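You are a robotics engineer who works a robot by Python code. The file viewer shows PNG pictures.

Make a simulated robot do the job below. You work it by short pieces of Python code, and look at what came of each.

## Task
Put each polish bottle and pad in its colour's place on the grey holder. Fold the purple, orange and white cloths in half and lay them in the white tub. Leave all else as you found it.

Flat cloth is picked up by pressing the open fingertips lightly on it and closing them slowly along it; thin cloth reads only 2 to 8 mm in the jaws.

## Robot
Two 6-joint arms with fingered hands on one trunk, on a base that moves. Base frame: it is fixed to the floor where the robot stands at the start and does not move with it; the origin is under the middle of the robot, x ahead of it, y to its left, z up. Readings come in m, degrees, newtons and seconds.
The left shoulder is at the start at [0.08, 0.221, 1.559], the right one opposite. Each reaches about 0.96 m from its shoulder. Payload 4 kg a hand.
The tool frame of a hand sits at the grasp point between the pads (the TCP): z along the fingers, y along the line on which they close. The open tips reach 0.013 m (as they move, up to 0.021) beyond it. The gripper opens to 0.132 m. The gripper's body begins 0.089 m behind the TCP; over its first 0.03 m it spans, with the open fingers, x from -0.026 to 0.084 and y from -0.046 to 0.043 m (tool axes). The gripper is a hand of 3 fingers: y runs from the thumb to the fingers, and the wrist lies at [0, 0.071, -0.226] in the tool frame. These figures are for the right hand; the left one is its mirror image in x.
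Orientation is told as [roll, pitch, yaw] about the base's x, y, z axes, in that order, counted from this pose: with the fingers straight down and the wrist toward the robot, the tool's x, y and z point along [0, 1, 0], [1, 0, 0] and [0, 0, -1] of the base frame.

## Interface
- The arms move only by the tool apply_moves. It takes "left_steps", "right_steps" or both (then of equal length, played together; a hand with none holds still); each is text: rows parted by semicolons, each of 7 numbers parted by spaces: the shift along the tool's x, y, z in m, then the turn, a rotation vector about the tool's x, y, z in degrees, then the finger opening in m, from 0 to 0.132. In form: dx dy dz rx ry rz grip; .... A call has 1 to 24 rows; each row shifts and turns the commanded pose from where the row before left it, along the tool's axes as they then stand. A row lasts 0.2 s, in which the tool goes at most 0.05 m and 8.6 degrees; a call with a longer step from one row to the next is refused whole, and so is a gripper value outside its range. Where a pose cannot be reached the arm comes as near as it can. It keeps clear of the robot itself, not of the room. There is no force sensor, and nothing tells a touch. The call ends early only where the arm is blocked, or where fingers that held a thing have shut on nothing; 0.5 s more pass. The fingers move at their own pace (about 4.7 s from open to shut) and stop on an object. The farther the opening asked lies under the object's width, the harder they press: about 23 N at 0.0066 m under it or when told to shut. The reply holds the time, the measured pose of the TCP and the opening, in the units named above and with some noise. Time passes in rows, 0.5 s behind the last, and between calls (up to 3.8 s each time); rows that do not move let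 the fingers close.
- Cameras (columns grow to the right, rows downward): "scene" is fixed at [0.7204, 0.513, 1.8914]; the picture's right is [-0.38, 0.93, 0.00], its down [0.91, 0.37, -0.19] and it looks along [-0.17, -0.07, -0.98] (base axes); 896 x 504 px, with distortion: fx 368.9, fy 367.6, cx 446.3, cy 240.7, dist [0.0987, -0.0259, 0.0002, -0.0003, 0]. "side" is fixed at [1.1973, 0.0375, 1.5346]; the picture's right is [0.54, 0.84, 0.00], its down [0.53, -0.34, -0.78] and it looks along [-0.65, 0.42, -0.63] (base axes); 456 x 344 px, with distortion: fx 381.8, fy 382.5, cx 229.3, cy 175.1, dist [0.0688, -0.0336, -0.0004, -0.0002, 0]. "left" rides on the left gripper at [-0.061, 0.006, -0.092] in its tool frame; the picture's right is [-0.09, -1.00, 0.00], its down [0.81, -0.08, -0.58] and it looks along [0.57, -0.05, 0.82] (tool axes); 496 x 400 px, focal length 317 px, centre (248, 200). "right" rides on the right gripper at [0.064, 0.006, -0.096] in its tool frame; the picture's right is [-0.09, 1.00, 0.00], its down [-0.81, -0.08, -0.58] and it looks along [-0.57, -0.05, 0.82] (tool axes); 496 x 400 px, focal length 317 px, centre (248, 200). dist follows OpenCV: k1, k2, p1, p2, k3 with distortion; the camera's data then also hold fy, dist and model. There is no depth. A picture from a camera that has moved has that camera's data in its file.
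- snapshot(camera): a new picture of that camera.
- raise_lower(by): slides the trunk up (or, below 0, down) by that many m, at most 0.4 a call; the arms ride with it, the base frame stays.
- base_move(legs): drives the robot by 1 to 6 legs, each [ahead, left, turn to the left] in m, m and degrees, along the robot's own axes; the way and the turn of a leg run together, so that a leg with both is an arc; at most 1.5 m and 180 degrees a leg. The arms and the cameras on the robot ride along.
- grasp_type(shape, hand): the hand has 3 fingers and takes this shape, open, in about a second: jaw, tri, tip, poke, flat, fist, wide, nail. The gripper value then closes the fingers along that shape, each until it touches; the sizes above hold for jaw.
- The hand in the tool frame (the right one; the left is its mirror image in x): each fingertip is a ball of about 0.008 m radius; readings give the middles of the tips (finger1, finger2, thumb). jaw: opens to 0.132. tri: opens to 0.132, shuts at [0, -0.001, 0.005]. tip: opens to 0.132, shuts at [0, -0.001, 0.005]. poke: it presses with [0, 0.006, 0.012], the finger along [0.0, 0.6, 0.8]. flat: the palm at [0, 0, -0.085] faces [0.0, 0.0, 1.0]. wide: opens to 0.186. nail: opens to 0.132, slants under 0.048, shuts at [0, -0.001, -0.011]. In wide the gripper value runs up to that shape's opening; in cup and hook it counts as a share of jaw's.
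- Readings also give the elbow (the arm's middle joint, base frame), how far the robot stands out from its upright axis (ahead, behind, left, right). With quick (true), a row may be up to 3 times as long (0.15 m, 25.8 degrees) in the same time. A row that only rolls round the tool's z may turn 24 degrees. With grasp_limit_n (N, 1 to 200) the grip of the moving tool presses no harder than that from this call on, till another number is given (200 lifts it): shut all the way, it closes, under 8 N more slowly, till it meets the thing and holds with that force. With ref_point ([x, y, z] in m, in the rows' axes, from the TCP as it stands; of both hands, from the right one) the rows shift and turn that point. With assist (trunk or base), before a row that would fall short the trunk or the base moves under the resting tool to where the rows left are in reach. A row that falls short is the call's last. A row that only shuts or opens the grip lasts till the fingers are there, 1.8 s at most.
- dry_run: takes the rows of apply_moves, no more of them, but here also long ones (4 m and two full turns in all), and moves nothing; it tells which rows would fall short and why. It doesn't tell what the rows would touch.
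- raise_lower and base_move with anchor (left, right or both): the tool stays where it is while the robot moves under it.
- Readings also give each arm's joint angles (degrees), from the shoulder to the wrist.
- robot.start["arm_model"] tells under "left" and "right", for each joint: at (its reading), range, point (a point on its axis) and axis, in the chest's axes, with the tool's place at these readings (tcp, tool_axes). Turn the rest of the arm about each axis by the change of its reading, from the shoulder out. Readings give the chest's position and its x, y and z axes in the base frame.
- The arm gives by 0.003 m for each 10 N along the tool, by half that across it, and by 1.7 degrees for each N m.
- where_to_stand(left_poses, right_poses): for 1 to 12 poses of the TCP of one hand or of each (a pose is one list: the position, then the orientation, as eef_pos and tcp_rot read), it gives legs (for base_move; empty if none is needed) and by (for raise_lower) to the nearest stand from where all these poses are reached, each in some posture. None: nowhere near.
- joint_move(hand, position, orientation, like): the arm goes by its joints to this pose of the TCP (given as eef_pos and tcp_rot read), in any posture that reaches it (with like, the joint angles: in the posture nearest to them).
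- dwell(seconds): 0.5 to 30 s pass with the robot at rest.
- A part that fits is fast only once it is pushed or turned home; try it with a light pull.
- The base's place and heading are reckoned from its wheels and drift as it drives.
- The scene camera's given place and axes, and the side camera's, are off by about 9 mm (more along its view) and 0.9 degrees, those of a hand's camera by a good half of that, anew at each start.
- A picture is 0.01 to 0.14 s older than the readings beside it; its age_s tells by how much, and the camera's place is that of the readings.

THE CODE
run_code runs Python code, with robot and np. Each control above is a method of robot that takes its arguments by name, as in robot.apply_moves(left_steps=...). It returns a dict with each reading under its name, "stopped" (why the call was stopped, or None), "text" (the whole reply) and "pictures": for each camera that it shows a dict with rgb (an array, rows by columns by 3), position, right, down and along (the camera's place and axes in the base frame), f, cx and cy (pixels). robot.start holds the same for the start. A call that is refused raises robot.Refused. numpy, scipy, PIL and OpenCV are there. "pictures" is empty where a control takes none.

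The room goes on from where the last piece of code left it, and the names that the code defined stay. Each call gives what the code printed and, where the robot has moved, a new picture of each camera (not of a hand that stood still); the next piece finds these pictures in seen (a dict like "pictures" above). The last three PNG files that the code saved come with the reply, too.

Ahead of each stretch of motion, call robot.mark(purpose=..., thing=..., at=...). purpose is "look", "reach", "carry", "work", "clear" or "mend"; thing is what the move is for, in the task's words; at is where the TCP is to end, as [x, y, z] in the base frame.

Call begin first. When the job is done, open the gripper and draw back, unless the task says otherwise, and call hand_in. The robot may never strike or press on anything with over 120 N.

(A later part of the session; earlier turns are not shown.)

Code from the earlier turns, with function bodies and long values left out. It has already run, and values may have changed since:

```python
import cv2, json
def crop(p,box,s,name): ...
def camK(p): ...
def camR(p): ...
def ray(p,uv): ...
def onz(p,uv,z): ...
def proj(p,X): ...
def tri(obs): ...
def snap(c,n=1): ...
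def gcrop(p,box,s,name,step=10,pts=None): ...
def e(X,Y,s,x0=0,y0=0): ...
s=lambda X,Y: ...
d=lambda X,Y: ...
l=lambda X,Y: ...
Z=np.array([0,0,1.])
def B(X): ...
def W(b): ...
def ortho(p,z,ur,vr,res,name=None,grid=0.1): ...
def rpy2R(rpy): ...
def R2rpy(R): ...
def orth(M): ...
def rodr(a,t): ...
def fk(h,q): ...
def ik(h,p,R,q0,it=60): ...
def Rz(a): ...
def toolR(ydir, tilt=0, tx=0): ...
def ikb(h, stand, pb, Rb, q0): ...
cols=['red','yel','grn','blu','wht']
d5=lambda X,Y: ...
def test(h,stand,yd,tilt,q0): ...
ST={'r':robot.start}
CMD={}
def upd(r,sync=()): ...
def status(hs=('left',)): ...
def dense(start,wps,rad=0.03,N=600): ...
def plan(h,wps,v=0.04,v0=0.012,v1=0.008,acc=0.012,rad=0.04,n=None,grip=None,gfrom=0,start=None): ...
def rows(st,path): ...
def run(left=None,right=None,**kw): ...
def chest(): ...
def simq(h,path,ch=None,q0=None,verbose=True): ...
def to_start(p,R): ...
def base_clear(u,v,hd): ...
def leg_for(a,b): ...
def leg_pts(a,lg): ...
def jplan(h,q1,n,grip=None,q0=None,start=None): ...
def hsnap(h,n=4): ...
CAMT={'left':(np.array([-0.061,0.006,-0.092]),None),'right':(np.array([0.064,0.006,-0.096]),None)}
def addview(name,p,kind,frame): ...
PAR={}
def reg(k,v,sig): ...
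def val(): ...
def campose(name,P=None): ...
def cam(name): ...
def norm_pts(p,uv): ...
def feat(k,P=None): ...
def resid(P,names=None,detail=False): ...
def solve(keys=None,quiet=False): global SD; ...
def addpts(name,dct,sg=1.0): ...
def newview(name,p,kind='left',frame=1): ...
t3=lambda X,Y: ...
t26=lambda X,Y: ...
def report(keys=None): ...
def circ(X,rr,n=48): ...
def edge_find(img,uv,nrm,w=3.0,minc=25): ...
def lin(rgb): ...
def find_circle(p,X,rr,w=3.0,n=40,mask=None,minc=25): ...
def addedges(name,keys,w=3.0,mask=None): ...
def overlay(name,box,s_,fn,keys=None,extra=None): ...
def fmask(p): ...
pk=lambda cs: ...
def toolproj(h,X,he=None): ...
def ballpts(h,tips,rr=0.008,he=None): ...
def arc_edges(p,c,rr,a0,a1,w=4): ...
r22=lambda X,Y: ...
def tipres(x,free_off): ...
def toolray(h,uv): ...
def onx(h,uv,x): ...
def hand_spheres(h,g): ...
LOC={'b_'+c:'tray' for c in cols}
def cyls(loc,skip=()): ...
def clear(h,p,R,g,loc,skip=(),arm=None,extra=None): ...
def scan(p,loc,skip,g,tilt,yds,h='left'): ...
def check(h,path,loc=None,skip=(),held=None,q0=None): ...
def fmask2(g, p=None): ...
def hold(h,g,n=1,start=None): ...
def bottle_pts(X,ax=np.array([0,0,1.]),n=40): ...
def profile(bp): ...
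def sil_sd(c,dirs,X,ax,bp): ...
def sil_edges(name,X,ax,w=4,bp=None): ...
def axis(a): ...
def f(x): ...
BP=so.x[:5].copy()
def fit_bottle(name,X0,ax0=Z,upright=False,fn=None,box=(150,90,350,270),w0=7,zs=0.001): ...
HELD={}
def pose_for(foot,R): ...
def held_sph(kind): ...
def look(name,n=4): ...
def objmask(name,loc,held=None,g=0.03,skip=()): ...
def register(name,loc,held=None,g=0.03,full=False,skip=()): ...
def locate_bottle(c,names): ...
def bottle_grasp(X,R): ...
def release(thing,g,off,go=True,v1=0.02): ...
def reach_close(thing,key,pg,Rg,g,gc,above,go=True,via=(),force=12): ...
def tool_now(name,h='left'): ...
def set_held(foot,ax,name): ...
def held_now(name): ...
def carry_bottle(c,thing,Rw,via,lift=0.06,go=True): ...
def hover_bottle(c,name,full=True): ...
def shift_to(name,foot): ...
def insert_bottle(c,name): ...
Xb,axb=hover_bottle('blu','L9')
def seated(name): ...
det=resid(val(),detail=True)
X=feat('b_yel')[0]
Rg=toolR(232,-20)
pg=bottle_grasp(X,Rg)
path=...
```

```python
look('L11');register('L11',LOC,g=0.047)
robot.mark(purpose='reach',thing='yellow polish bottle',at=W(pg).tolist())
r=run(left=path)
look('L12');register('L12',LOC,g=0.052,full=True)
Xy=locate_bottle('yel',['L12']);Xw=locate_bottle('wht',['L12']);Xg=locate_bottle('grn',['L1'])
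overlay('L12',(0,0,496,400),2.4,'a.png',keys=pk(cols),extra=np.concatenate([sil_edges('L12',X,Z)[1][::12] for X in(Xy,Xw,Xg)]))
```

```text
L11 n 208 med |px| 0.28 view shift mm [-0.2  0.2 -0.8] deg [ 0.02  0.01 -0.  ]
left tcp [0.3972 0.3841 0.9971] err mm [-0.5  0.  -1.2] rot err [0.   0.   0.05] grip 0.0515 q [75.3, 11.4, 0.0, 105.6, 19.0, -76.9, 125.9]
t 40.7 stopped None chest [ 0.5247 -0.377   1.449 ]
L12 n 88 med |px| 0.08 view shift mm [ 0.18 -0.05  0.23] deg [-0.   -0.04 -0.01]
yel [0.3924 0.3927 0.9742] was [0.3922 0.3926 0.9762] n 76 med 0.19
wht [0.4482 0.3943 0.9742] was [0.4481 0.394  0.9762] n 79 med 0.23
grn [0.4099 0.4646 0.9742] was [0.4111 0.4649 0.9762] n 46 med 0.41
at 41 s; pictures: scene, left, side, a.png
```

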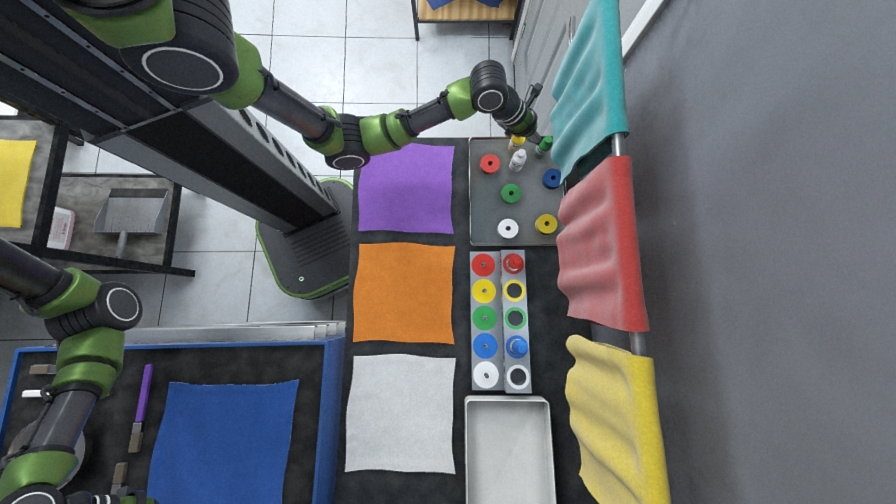

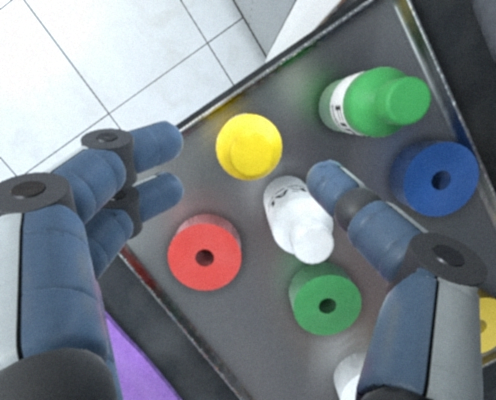

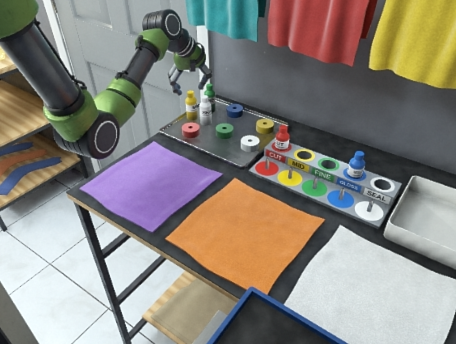

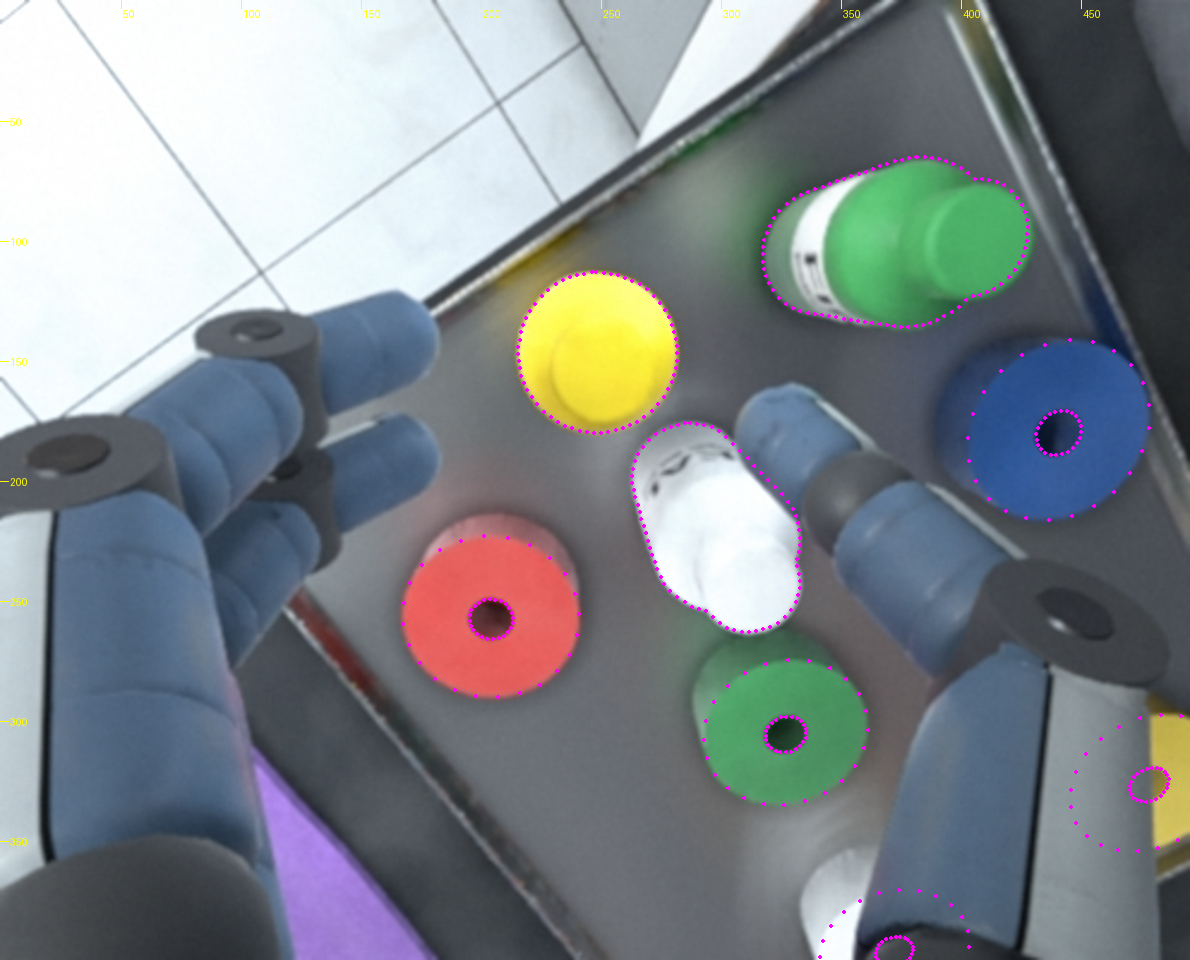

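```python
Xg=locate_bottle('grn',['L12'])
def down_close(key,pg,Rg,g,gc,force=12,over=0.03):
    path=plan('left',[(pg+[0,0,over],Rg),(pg,Rg)],v=0.025,v0=0.012,v1=0.004,rad=0.015,grip=g)
    check('left',path);cl,er=check('left',path,skip=[key]);assert cl>0.002 and er<1e-3
    path+=hold('left',g,1,path[-1])+hold('left',gc,1,path[-1]);return run(left=path,grasp_limit_n=force)
def grabbed_bottle(c,name,X):
    LOC['b_'+c]='hand';look(name);register(name,LOC,('b',X-[0,0,BP[4]],Z))
    Xb,axb=fit_bottle(name,X,fn='a.png',box=(140,70,350,270));set_held(Xb-axb*BP[4],axb,name)
pg=bottle_grasp(Xy,Rg)
down_close('b_yel',pg,Rg,0.05,0.02)
grabbed_bottle('yel','L13',Xy)
via=lambda p0,R0c,ph,Rh:[(p0+[0,-0.003,0.035],R0c),(p0+[0.02,-0.09,0.062],R0c),(np.array([0.60,0.285,1.003]),Rh),(np.array([0.79,0.295,1.003]),Rh),(ph+[0,0,0.014],Rh)]
carry_bottle('yel','yellow polish bottle',toolR(218,-20),via,go=False)
```

```text
grn [0.4108 0.465  0.9742] was [0.4111 0.4649 0.9762] n 101 med 0.30
left rows 5 max err 0.0000 qmin [ 75.  11.  97.  19. -75. 123.] qmax [ 75.  12. 104.  20. -68. 126.] max dq 2.8 end [ 75.  11.  97.  20. -68. 123.]
  clearance 7.5 mm to b_yel at row 2
left rows 5 max err 0.0000 qmin [ 75.  11.  97.  19. -75. 123.] qmax [ 75.  12. 104.  20. -68. 126.] max dq 2.8 end [ 75.  11.  97.  20. -68. 123.]
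  clearance 10.3 mm to b_wht at row 4
left tcp [0.3934 0.3921 0.9391] err mm [-0.5 -0.1 -1.2] rot err [0.   0.   0.05] grip 0.0301 q [75.5, 10.2, 0.0, 97.1, 20.2, -67.9, 122.3]
t 43.2 stopped None chest [ 0.5246 -0.377   1.449 ]
L13 n 45 med |px| 0.07 view shift mm [ 0.05 -0.03  0.43] deg [-0.01 -0.02  0.01]
bottle top [0.3925 0.3904 0.9747] foot [0.3921 0.3932 0.8855] lean deg [ 0.31 -1.84] n 113 med px 0.22
left rows 19 max err 0.0000 qmin [ 26.  -2.  85.  -5. -80. 123.] qmax [ 75.  24. 123.  19. -67. 159.] max dq 7.7 end [ 29.  24.  85.  -3. -67. 156.]
  clearance 9.6 mm to step at row 18
at 43 s; pictures: scene, left, side, a.png
```

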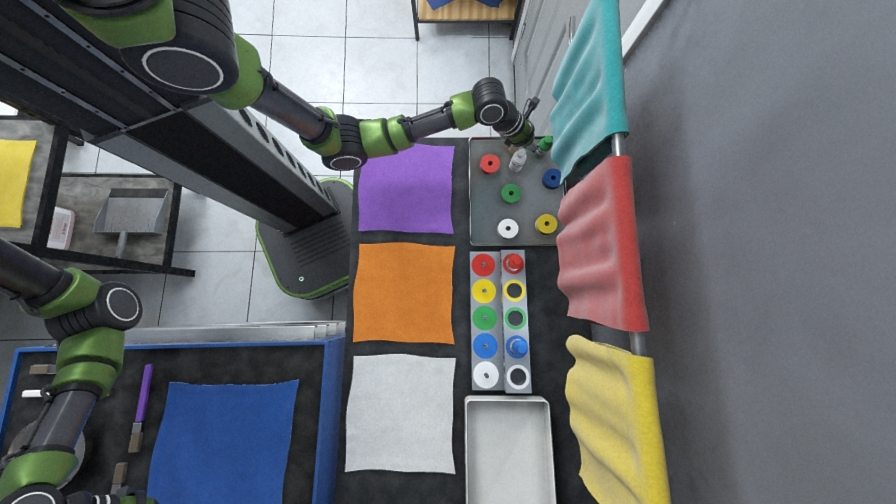

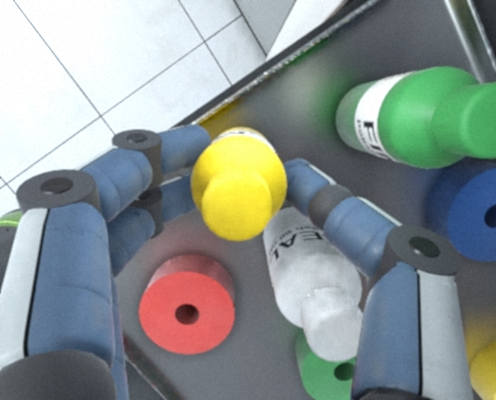

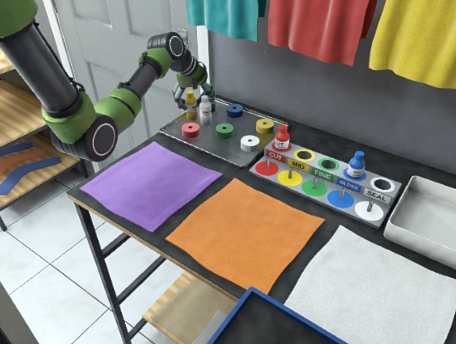

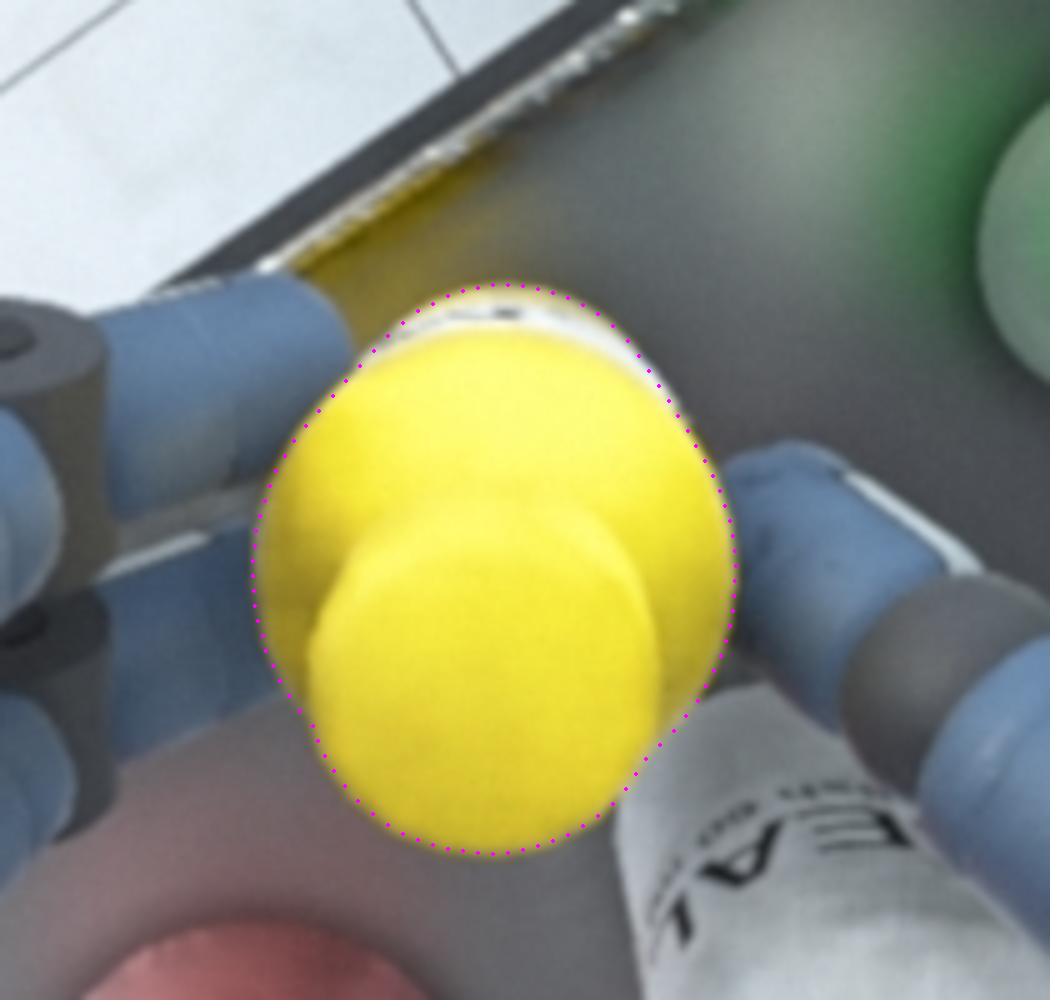

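```python
via=lambda p0,R0c,ph,Rh:[(p0+[0,0,0.052],R0c),(p0+[0.015,-0.095,0.064],R0c),(np.array([0.60,0.285,1.003]),Rh),(np.array([0.80,0.295,1.003]),Rh),(ph+[0,0,0.014],Rh)]
carry_bottle('yel','yellow polish bottle',toolR(218,-20),via)
Xb,axb=hover_bottle('yel','L14',full=False)
```

```text
left rows 20 max err 0.0000 qmin [ 25.  -2.  85.  -6. -81. 123.] qmax [ 75.  24. 123.  19. -67. 159.] max dq 7.3 end [ 29.  24.  85.  -3. -67. 156.]
  clearance 9.6 mm to step at row 19
left tcp [0.8048 0.3749 0.983 ] err mm [-0.4 -0.6 -0.6] rot err [-0.2  -0.23  0.07] grip 0.0301 q [28.9, 23.0, 0.0, 87.1, -2.9, -67.9, 156.2]
t 47.8 stopped None chest [ 0.5261 -0.3768  1.449 ]
L14 n 130 med |px| 0.09 view shift mm [-0.03  0.01 -0.19] deg [ 0.01 -0.08  0.02]
bottle top [0.8046 0.3752 1.0178] foot [0.8035 0.3746 0.9286] lean deg [0.7  0.37] n 115 med px 0.17
well [0.8041 0.375  0.9195]
at 48 s; pictures: scene, left, side, a.png
```

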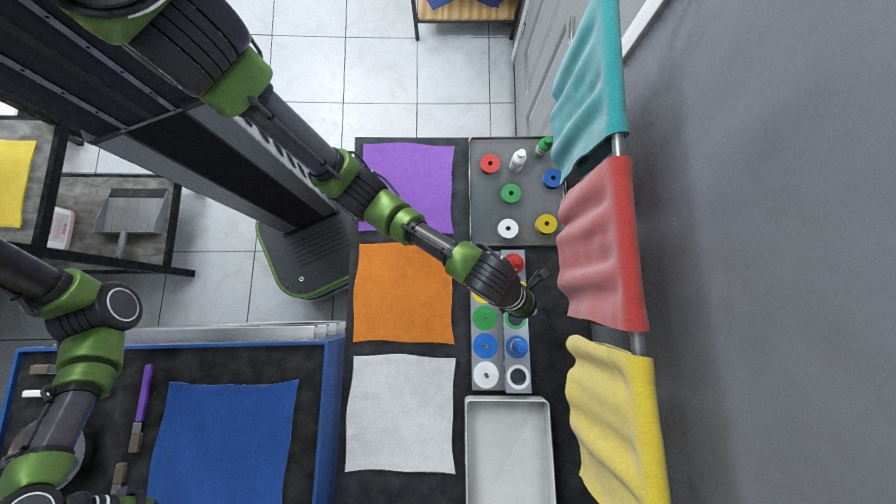

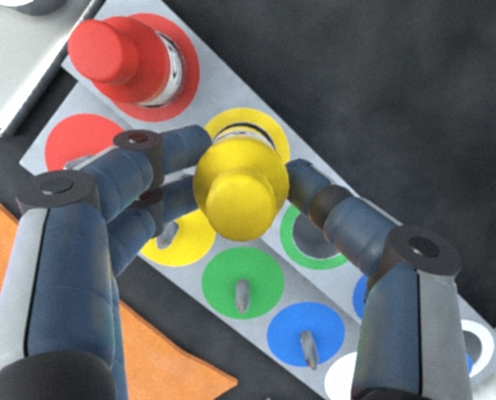

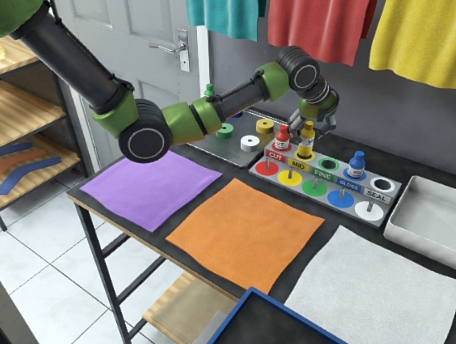

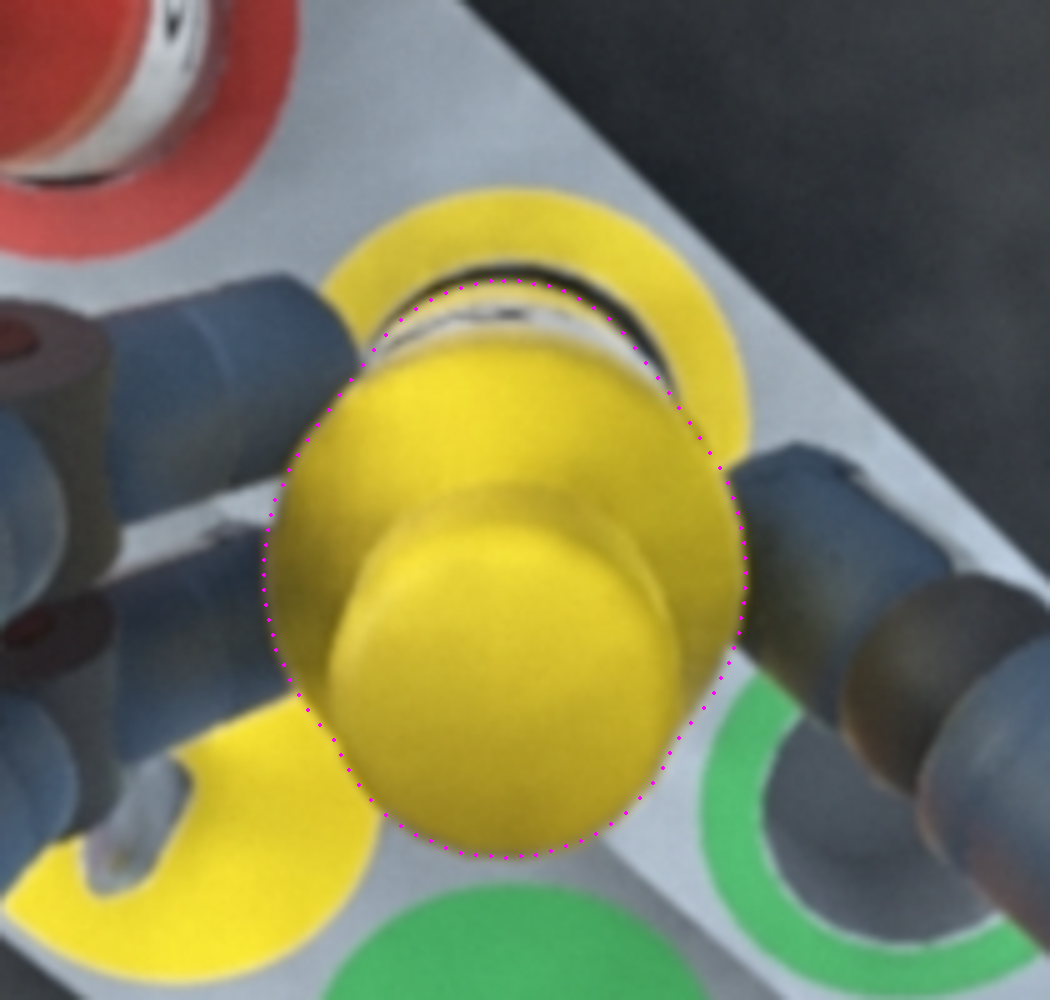

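```python
def seat_bottle(c,hv,name):
    insert_bottle(c,hv);look(name,2);ft,ax=held_now(name);ex=ft+ax*BP[4]
    Xb,axb=fit_bottle(name,ex,ax,zs=0.004,w0=5);print('top vs expected mm',((Xb-ex)*1000).round(1))
    assert np.linalg.norm(Xb-ex)<0.003 and Xb[2]<0.985 and not ST['r']['stopped'];LOC['b_'+c]='holder'
seat_bottle('yel','L14','L15')
release('yellow polish bottle',0.047,[np.array([0.008,-0.010,0.035]),np.array([0.002,-0.04,0.064])])
Rg=toolR(212,-20);pg=bottle_grasp(Xw,Rg)+[0,0,0.001]
reach_close('white polish bottle','b_wht',pg,Rg,0.052,0.02,np.array([0.002,-0.006,0.068]),via=[(np.array([0.66,0.33,1.018]),Rg)])
grabbed_bottle('wht','L16',Xw)
via=lambda p0,R0c,ph,Rh:[(p0+[0,0,0.055],R0c),(np.array([0.66,0.29,1.003]),Rh),(np.array([1.005,0.295,1.003]),Rh),(ph+[0,0,0.014],Rh)]
carry_bottle('wht','white polish bottle',toolR(210,-20),via,go=False)
```

```text
left rows 6 max err 0.0000 qmin [ 29.  22.  82.  -3. -66. 156.] qmax [ 29.  23.  86.  -3. -61. 157.] max dq 1.5 end [ 29.  22.  82.  -3. -61. 157.]
  clearance 11.1 mm to step at row 5
left tcp [0.8053 0.3757 0.9476] err mm [0.1 0.2 0.2] rot err [-0.12  0.06  0.07] grip 0.0301 q [29.0, 21.7, 0.0, 82.9, -3.0, -61.8, 156.6]
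t 49.3 stopped None chest [ 0.5261 -0.3768  1.449 ]
bottle top [0.8048 0.3758 0.9824] foot [0.8041 0.3758 0.8932] lean deg [ 0.45 -0.05] n 115 med px 0.24
top vs expected mm [ 0.1 -0.  -0.2]
left rows 4 max err 0.0000 qmin [ 26.  20.  85.  -5. -74. 158.] qmax [ 28.  22.  96.  -4. -65. 159.] max dq 4.3 end [ 26.  20.  96.  -5. -74. 159.]
  clearance 8.5 mm to b_yel at row 0
left tcp [0.8071 0.3351 1.0106] err mm [-0.1 -0.5 -0.8] rot err [-0.12  0.06  0.07] grip 0.0471 q [26.0, 19.3, 0.0, 97.3, -4.8, -73.9, 158.6]
t 52.0 stopped None chest [ 0.5261 -0.3771  1.449 ]
left rows 14 max err 0.0000 qmin [ 27.   8.  97.  -3. -84. 107.] qmax [ 73.  18. 114.  30. -74. 157.] max dq 5.8 end [ 73.  10.  97.  30. -75. 107.]
  clearance 7.1 mm to towel at row 8
left rows 14 max err 0.0000 qmin [ 27.   8.  97.  -3. -84. 107.] qmax [ 73.  18. 114.  30. -74. 157.] max dq 5.8 end [ 73.  10.  97.  30. -75. 107.]
  clearance 7.1 mm to towel at row 8
left tcp [0.4487 0.3936 0.9402] err mm [-0.8  0.3 -1.1] rot err [-0.14  0.03  0.05] grip 0.031 q [73.1, 10.1, 0.0, 97.5, 30.5, -75.5, 106.5]
t 56.7 stopped None chest [ 0.5247 -0.3769  1.449 ]
L16 n 57 med |px| 0.15 view shift mm [-0.13  0.08  0.24] deg [-0.02  0.02 -0.  ]
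bottle top [0.4474 0.3928 0.9744] foot [0.4482 0.3955 0.8852] lean deg [-0.5  -1.71] n 113 med px 0.16
left rows 22 max err 0.0000 qmin [ 11.   3.  38. -11. -82. 108.] qmax [ 72.  51. 117.  30. -48. 168.] max dq 9.5 end [ 15.  51.  38. -10. -48. 166.]
  clearance 9.6 mm to step at row 21
at 57 s; pictures: scene, left, side, a.png
```

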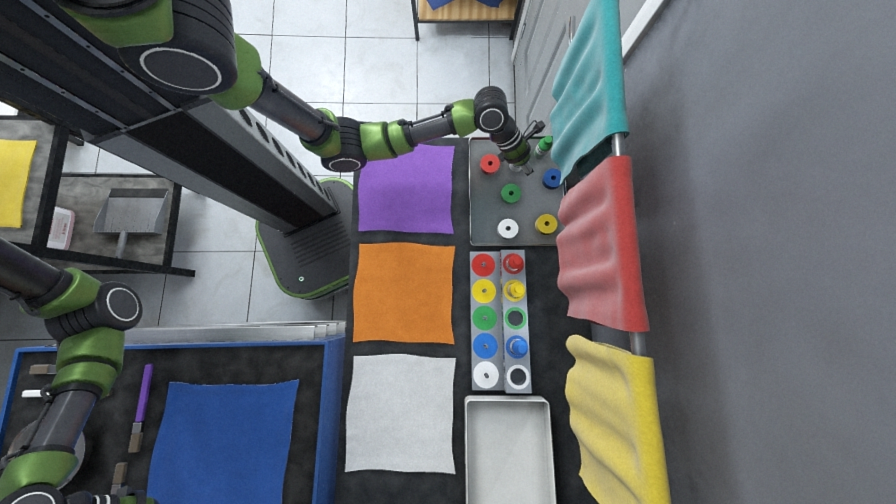

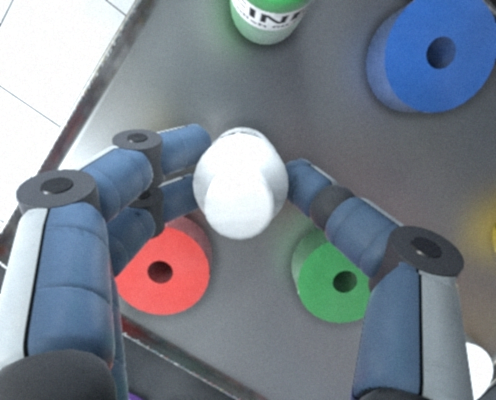

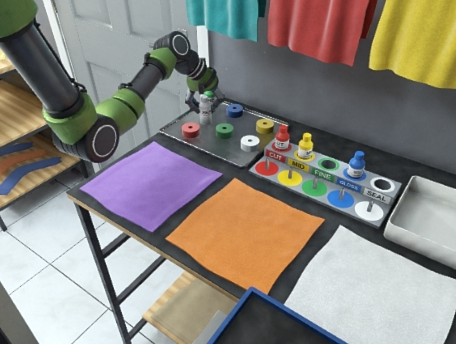

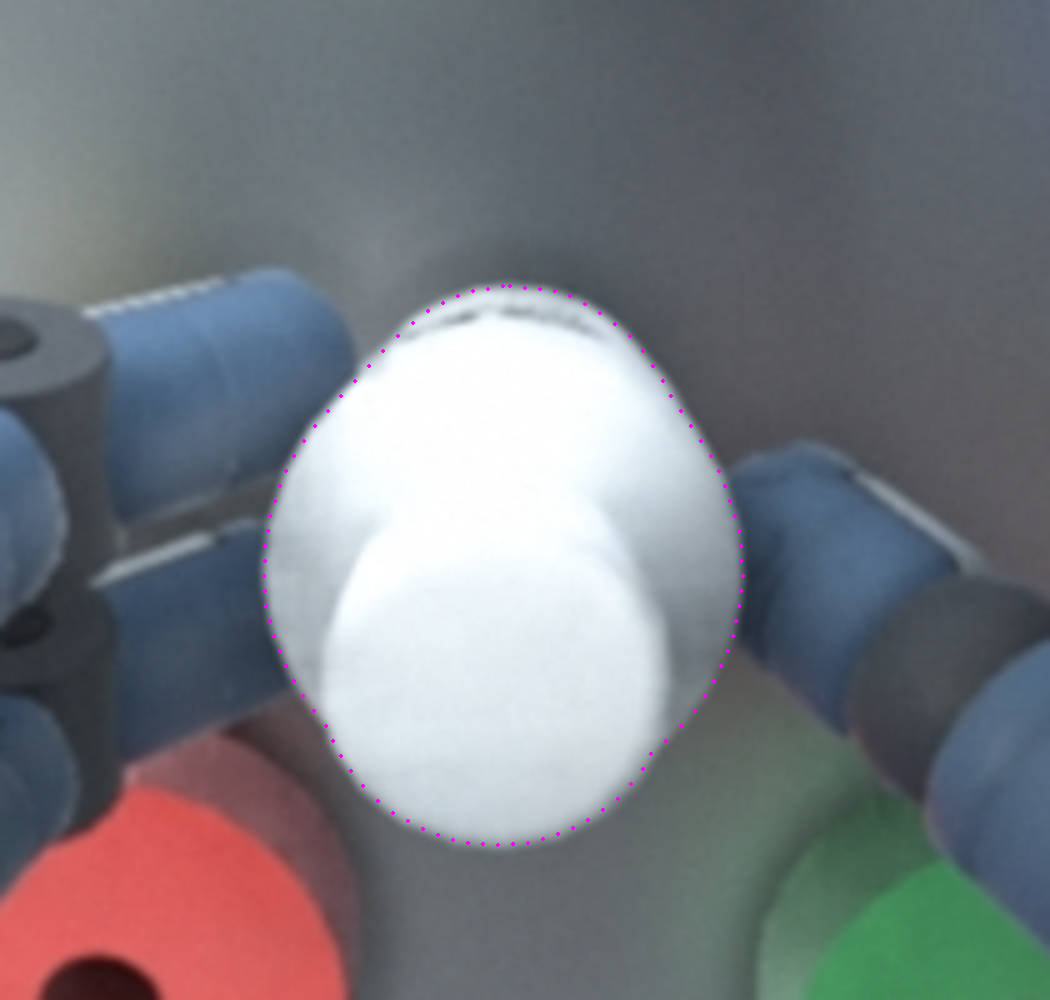

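```python
for yd in(206,208,210):
    p_,R_=pose_for(np.r_[feat('w_wht')[0][:2],0.892],toolR(yd,-20));check('left',[(p_,R_,0.044)],q0=[15,50,0,38,-10,-48,166])
carry_bottle('wht','white polish bottle',toolR(208,-20),via)
Xb,axb=hover_bottle('wht','L17',full=True)
```

```text
left rows 1 max err 0.0000 qmin [ 15.  53.  29.  -7. -40. 161.] qmax [ 15.  53.  29.  -7. -40. 161.] max dq 0 end [ 15.  53.  29.  -7. -40. 161.]
  clearance 6.5 mm to b_blu at row 0
left rows 1 max err 0.0000 qmin [ 15.  54.  26.  -9. -39. 165.] qmax [ 15.  54.  26.  -9. -39. 165.] max dq 0 end [ 15.  54.  26.  -9. -39. 165.]
  clearance 7.2 mm to b_blu at row 0
left rows 1 max err 0.0000 qmin [ 15.  55.  24. -12. -38. 169.] qmax [ 15.  55.  24. -12. -38. 169.] max dq 0 end [ 15.  55.  24. -12. -38. 169.]
  clearance 8.0 mm to b_blu at row 0
left rows 22 max err 0.0000 qmin [ 11.   3.  39.  -9. -82. 108.] qmax [ 72.  51. 117.  30. -48. 165.] max dq 9.4 end [ 15.  51.  39.  -8. -48. 163.]
  clearance 9.6 mm to step at row 21
left tcp [1.0144 0.3759 0.984 ] err mm [ 0.  -0.3 -0.9] rot err [-0.    0.01 -0.03] grip 0.0298 q [14.9, 48.4, 0.0, 43.6, -7.3, -50.3, 162.5]
t 61.7 stopped None chest [ 0.527  -0.3766  1.449 ]
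L17 n 59 med |px| 0.21 view shift mm [-0.11 -0.25 -0.48] deg [ 0.04  0.05 -0.04]
bottle top [1.0142 0.3758 1.0174] foot [1.0127 0.3762 0.9281] lean deg [ 0.98 -0.24] n 110 med px 0.21
well [1.0138 0.3762 0.9196]
at 62 s; pictures: scene, left, side, a.png
```

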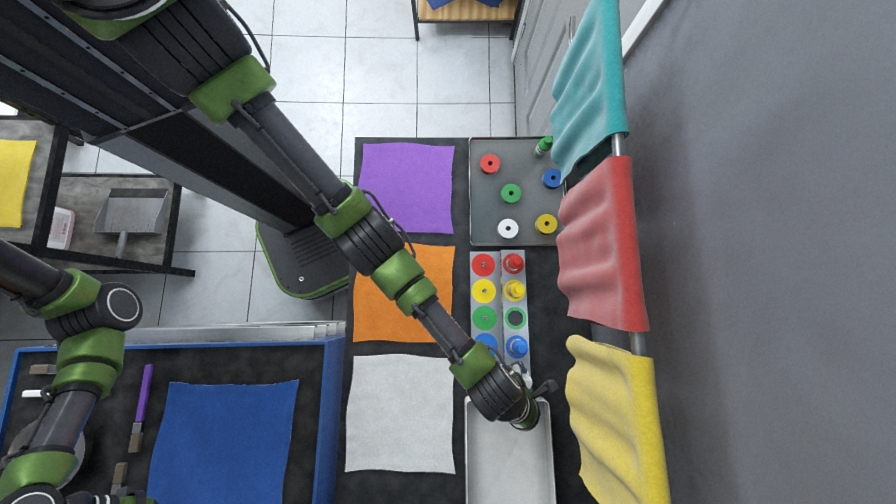

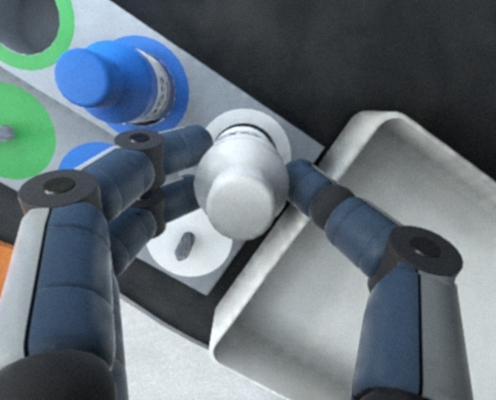

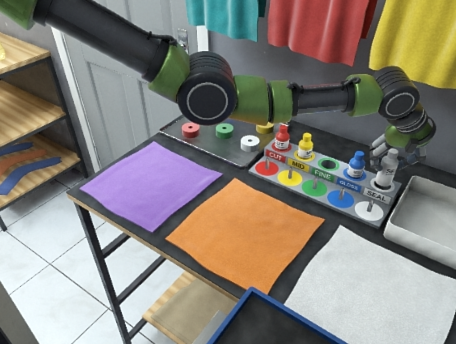

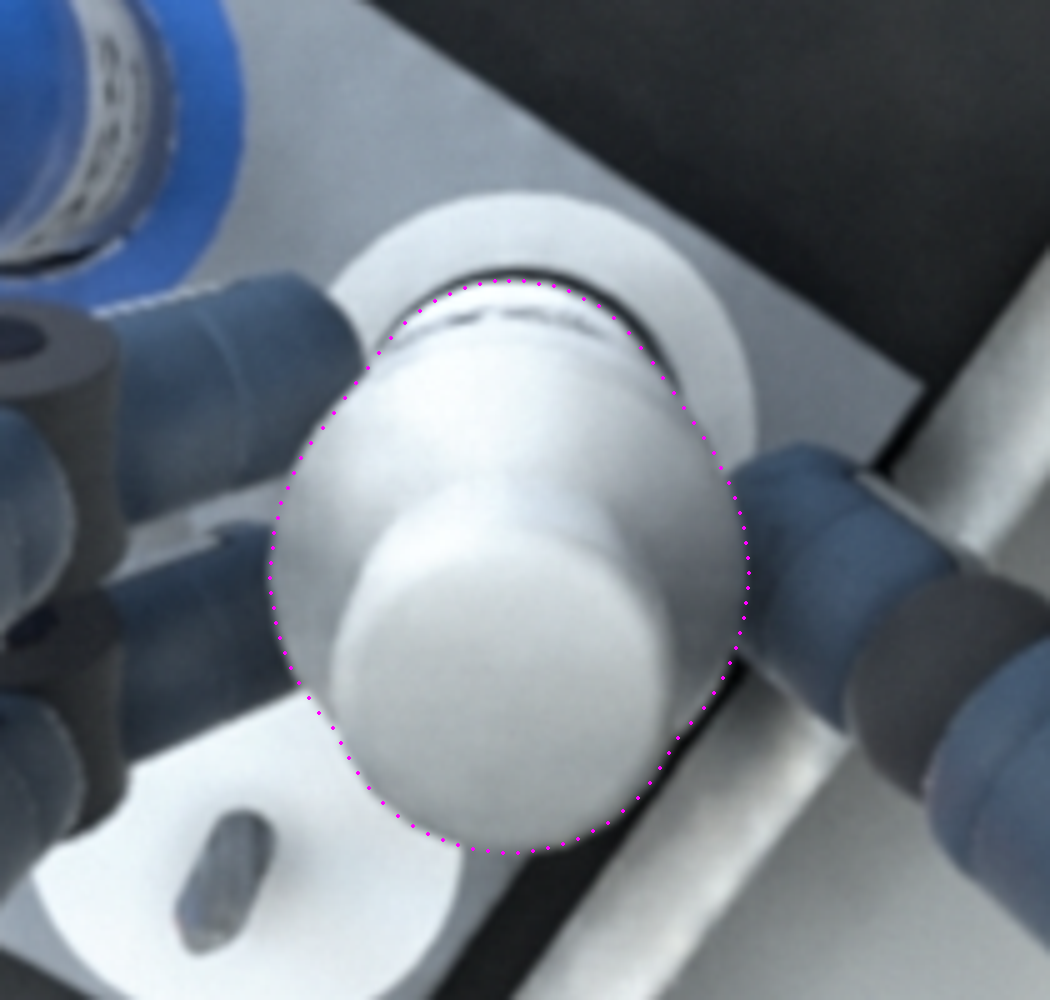

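```python
seat_bottle('wht','L17','L18')
release('white polish bottle',0.045,[np.array([0.006,-0.010,0.035]),np.array([0.0,-0.04,0.064])])
look('L19');register('L19',LOC,g=0.045)
p=cam('S0')
for uv in[(1120,130),(1105,190),(1103,235),(1101,300),(1112,345),(1123,368),(1117,430),(1115,500),(1116,560),(1135,631),(1131,780),(1140,850),(1158,945)]: print(uv,B(onz(p,s(*uv),1.165)))
Rg=toolR(217,-23);pg=bottle_grasp(Xg,Rg)+[0,0,0.001]
back=np.array([np.cos(np.radians(307)),np.sin(np.radians(307)),0])
reach_close('green polish bottle','b_grn',pg,Rg,0.054,0.02,back*0.045+[0,0,0.012],via=[(np.array([0.68,0.32,1.018]),Rg),(pg+back*0.12+[0,0,0.04],Rg)],go=False)
for yd in(212,216,220):
    p_,R_=np.r_[feat('w_grn')[0][:2],0.947],toolR(yd,-22);check('left',[(p_,R_,0.044)],q0=[15,50,0,38,-10,-48,166])
gcrop(cam('L19'),(0,0,496,400),2.4,'a.png',step=50)
```

```text
left rows 6 max err 0.0000 qmin [ 15.  50.  31.  -8. -48. 163.] qmax [ 15.  52.  41.  -7. -41. 164.] max dq 2.7 end [ 15.  52.  31.  -8. -41. 164.]
  clearance 13.0 mm to step at row 5
left tcp [1.0143 0.3759 0.9486] err mm [-0.2 -0.5 -0.6] rot err [ 0.22 -0.04 -0.02] grip 0.0298 q [15.2, 49.0, 0.0, 36.4, -7.2, -43.0, 163.3]
t 64.3 stopped None chest [ 0.527  -0.3766  1.449 ]
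bottle top [1.0133 0.376  0.9824] foot [1.0142 0.3767 0.8932] lean deg [-0.56 -0.49] n 108 med px 0.26
top vs expected mm [-0.4 -0.1 -0.3]
left rows 4 max err 0.0000 qmin [ 12.  43.  40.  -8. -59. 164.] qmax [ 14.  49.  58.  -7. -47. 164.] max dq 8.0 end [ 12.  43.  58.  -8. -59. 164.]
  clearance 8.3 mm to b_wht at row 0
left tcp [1.0143 0.3357 1.0133] err mm [-0.3 -0.8  0.1] rot err [ 0.22 -0.04 -0.02] grip 0.045 q [12.4, 41.7, 0.0, 60.7, -7.9, -60.3, 164.0]
t 67.6 stopped None chest [ 0.527  -0.3769  1.449 ]
L19 n 102 med |px| 0.18 view shift mm [-0.12 -0.05 -0.91] deg [-0.01  0.03  0.  ]
(1120, 130) [0.3373 0.4391 1.165 ]
(1105, 190) [0.4062 0.4211 1.165 ]
(1103, 235) [0.4572 0.4173 1.165 ]
(1101, 300) [0.5295 0.4127 1.165 ]
(1112, 345) [0.5786 0.4218 1.165 ]
(1123, 368) [0.6033 0.4317 1.165 ]
(1117, 430) [0.6685 0.4227 1.165 ]
(1115, 500) [0.7399 0.417  1.165 ]
(1116, 560) [0.7988 0.4147 1.165 ]
(1135, 631) [0.8657 0.4282 1.165 ]
(1131, 780) [0.9966 0.415  1.165 ]
(1140, 850) [1.0533 0.4183 1.165 ]
(1158, 945) [1.1258 0.4272 1.165 ]
left rows 20 max err 0.0000 qmin [ 13.   5.  63.  -8. -76. 106.] qmax [ 74.  40. 114.  28. -61. 164.] max dq 8.4 end [ 74.  20.  83.  28. -67. 106.]
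  clearance 8.8 mm to b_grn at row 18
left rows 20 max err 0.0000 qmin [ 13.   5.  63.  -8. -76. 106.] qmax [ 74.  40. 114.  28. -61. 164.] max dq 8.4 end [ 74.  20.  83.  28. -67. 106.]
  clearance 11.4 mm to towel at row 19
left rows 1 max err 0.0000 qmin [ 23.  27.  73.  -6. -56. 156.] qmax [ 23.  27.  73.  -6. -56. 156.] max dq 0 end [ 23.  27.  73.  -6. -56. 156.]
  clearance 0.2 mm to b_blu at row 0
left rows 1 max err 0.0000 qmin [ 22.  28.  72. -10. -56. 162.] qmax [ 22.  28.  72. -10. -56. 162.] max dq 0 end [ 22.  28.  72. -10. -56. 162.]
  clearance 2.8 mm to b_blu at row 0
left rows 1 max err 0.0000 qmin [ 22.  29.  70. -14. -56. 168.] qmax [ 22.  29.  70. -14. -56. 168.] max dq 0 end [ 22.  29.  70. -14. -56. 168.]
  clearance 6.1 mm to b_blu at row 0
at 68 s; pictures: scene, left, side, a.png
```

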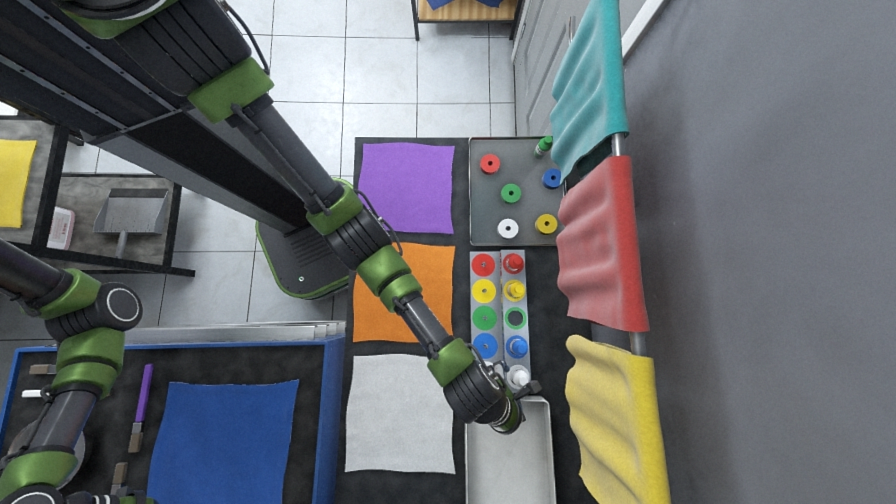

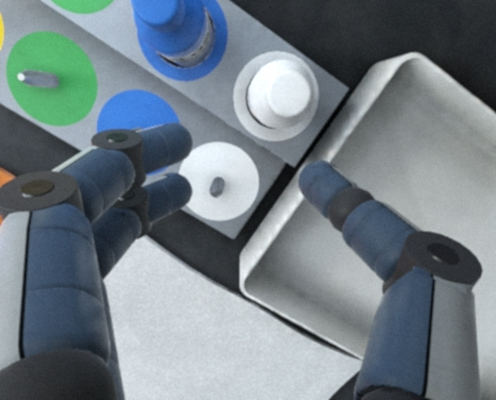

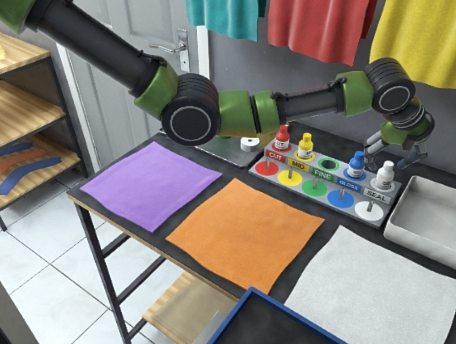

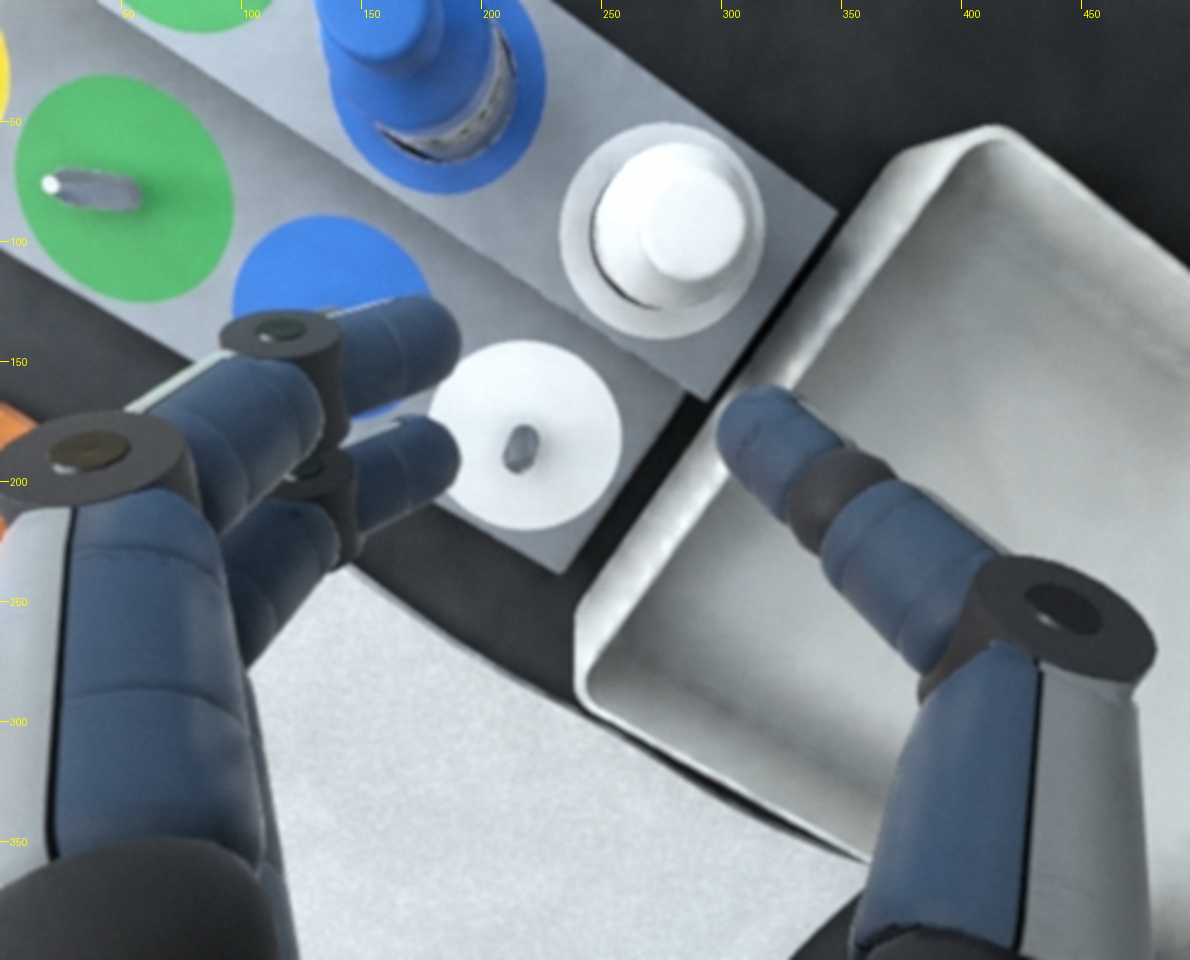

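```python
Rg=toolR(217,-22);pg=bottle_grasp(Xg,Rg)+[0,0,0.003]
reach_close('green polish bottle','b_grn',pg,Rg,0.054,0.02,back*0.045+[0,0,0.010],via=[(np.array([0.68,0.32,1.018]),Rg),(pg+back*0.12+[0,0,0.04],Rg)])
grabbed_bottle('grn','L20',Xg)
for yd in(212,216,218,220):
    p_,R_=pose_for(np.r_[feat('w_grn')[0][:2],0.892],toolR(yd,-22));check('left',[(p_,R_,0.044)],q0=[15,50,0,38,-10,-48,166])
via=lambda p0,R0c,ph,Rh:[(p0+[0,0,0.012]+back*0.004,R0c),(p0+back*0.06+[0,0,0.034],R0c),(np.array([0.62,0.30,1.005]),R0c),(np.array([0.875,0.295,1.005]),Rh),(ph+[0,0,0.014],Rh)]
carry_bottle('grn','green polish bottle',toolR(218,-22),via,go=False)
```

```text
left rows 20 max err 0.0000 qmin [ 13.   5.  63.  -8. -76. 106.] qmax [ 74.  40. 114.  29. -61. 164.] max dq 8.4 end [ 74.  21.  83.  29. -68. 106.]
  clearance 7.2 mm to towel at row 19
left rows 20 max err 0.0000 qmin [ 13.   5.  63.  -8. -76. 106.] qmax [ 74.  40. 114.  29. -61. 164.] max dq 8.4 end [ 74.  21.  83.  29. -68. 106.]
  clearance 7.2 mm to towel at row 19
left tcp [0.412  0.4642 0.9424] err mm [-0.2  0.3 -0.8] rot err [-0.14  0.02 -0.05] grip 0.0295 q [74.5, 20.3, 0.0, 83.2, 28.8, -68.8, 106.3]
t 73.5 stopped None chest [ 0.5246 -0.3767  1.449 ]
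L20 n 14 med |px| 0.10 view shift mm [-0.05  0.15  0.38] deg [-0.01 -0.01  0.02]
bottle top [0.4116 0.4639 0.973 ] foot [0.4108 0.4655 0.8838] lean deg [ 0.54 -1.05] n 98 med px 0.20
left rows 1 max err 0.0000 qmin [ 23.  28.  73.  -5. -57. 156.] qmax [ 23.  28.  73.  -5. -57. 156.] max dq 0 end [ 23.  28.  73.  -5. -57. 156.]
  clearance 1.8 mm to b_blu at row 0
left rows 1 max err 0.0000 qmin [ 22.  29.  71.  -9. -57. 162.] qmax [ 22.  29.  71.  -9. -57. 162.] max dq 0 end [ 22.  29.  71.  -9. -57. 162.]
  clearance 5.0 mm to b_blu at row 0
left rows 1 max err 0.0000 qmin [ 22.  29.  71. -11. -57. 164.] qmax [ 22.  29.  71. -11. -57. 164.] max dq 0 end [ 22.  29.  71. -11. -57. 164.]
  clearance 6.7 mm to b_blu at row 0
left rows 1 max err 0.0000 qmin [ 22.  30.  70. -12. -57. 167.] qmax [ 22.  30.  70. -12. -57. 167.] max dq 0 end [ 22.  30.  70. -12. -57. 167.]
  clearance 8.5 mm to b_blu at row 0
left rows 20 max err 0.0000 qmin [ 18.   2.  76. -13. -76. 108.] qmax [ 74.  30. 118.  28. -63. 166.] max dq 6.7 end [ 22.  30.  76. -10. -63. 163.]
  clearance 4.4 mm to towel at row 0
at 74 s; pictures: scene, left, side, a.png
```

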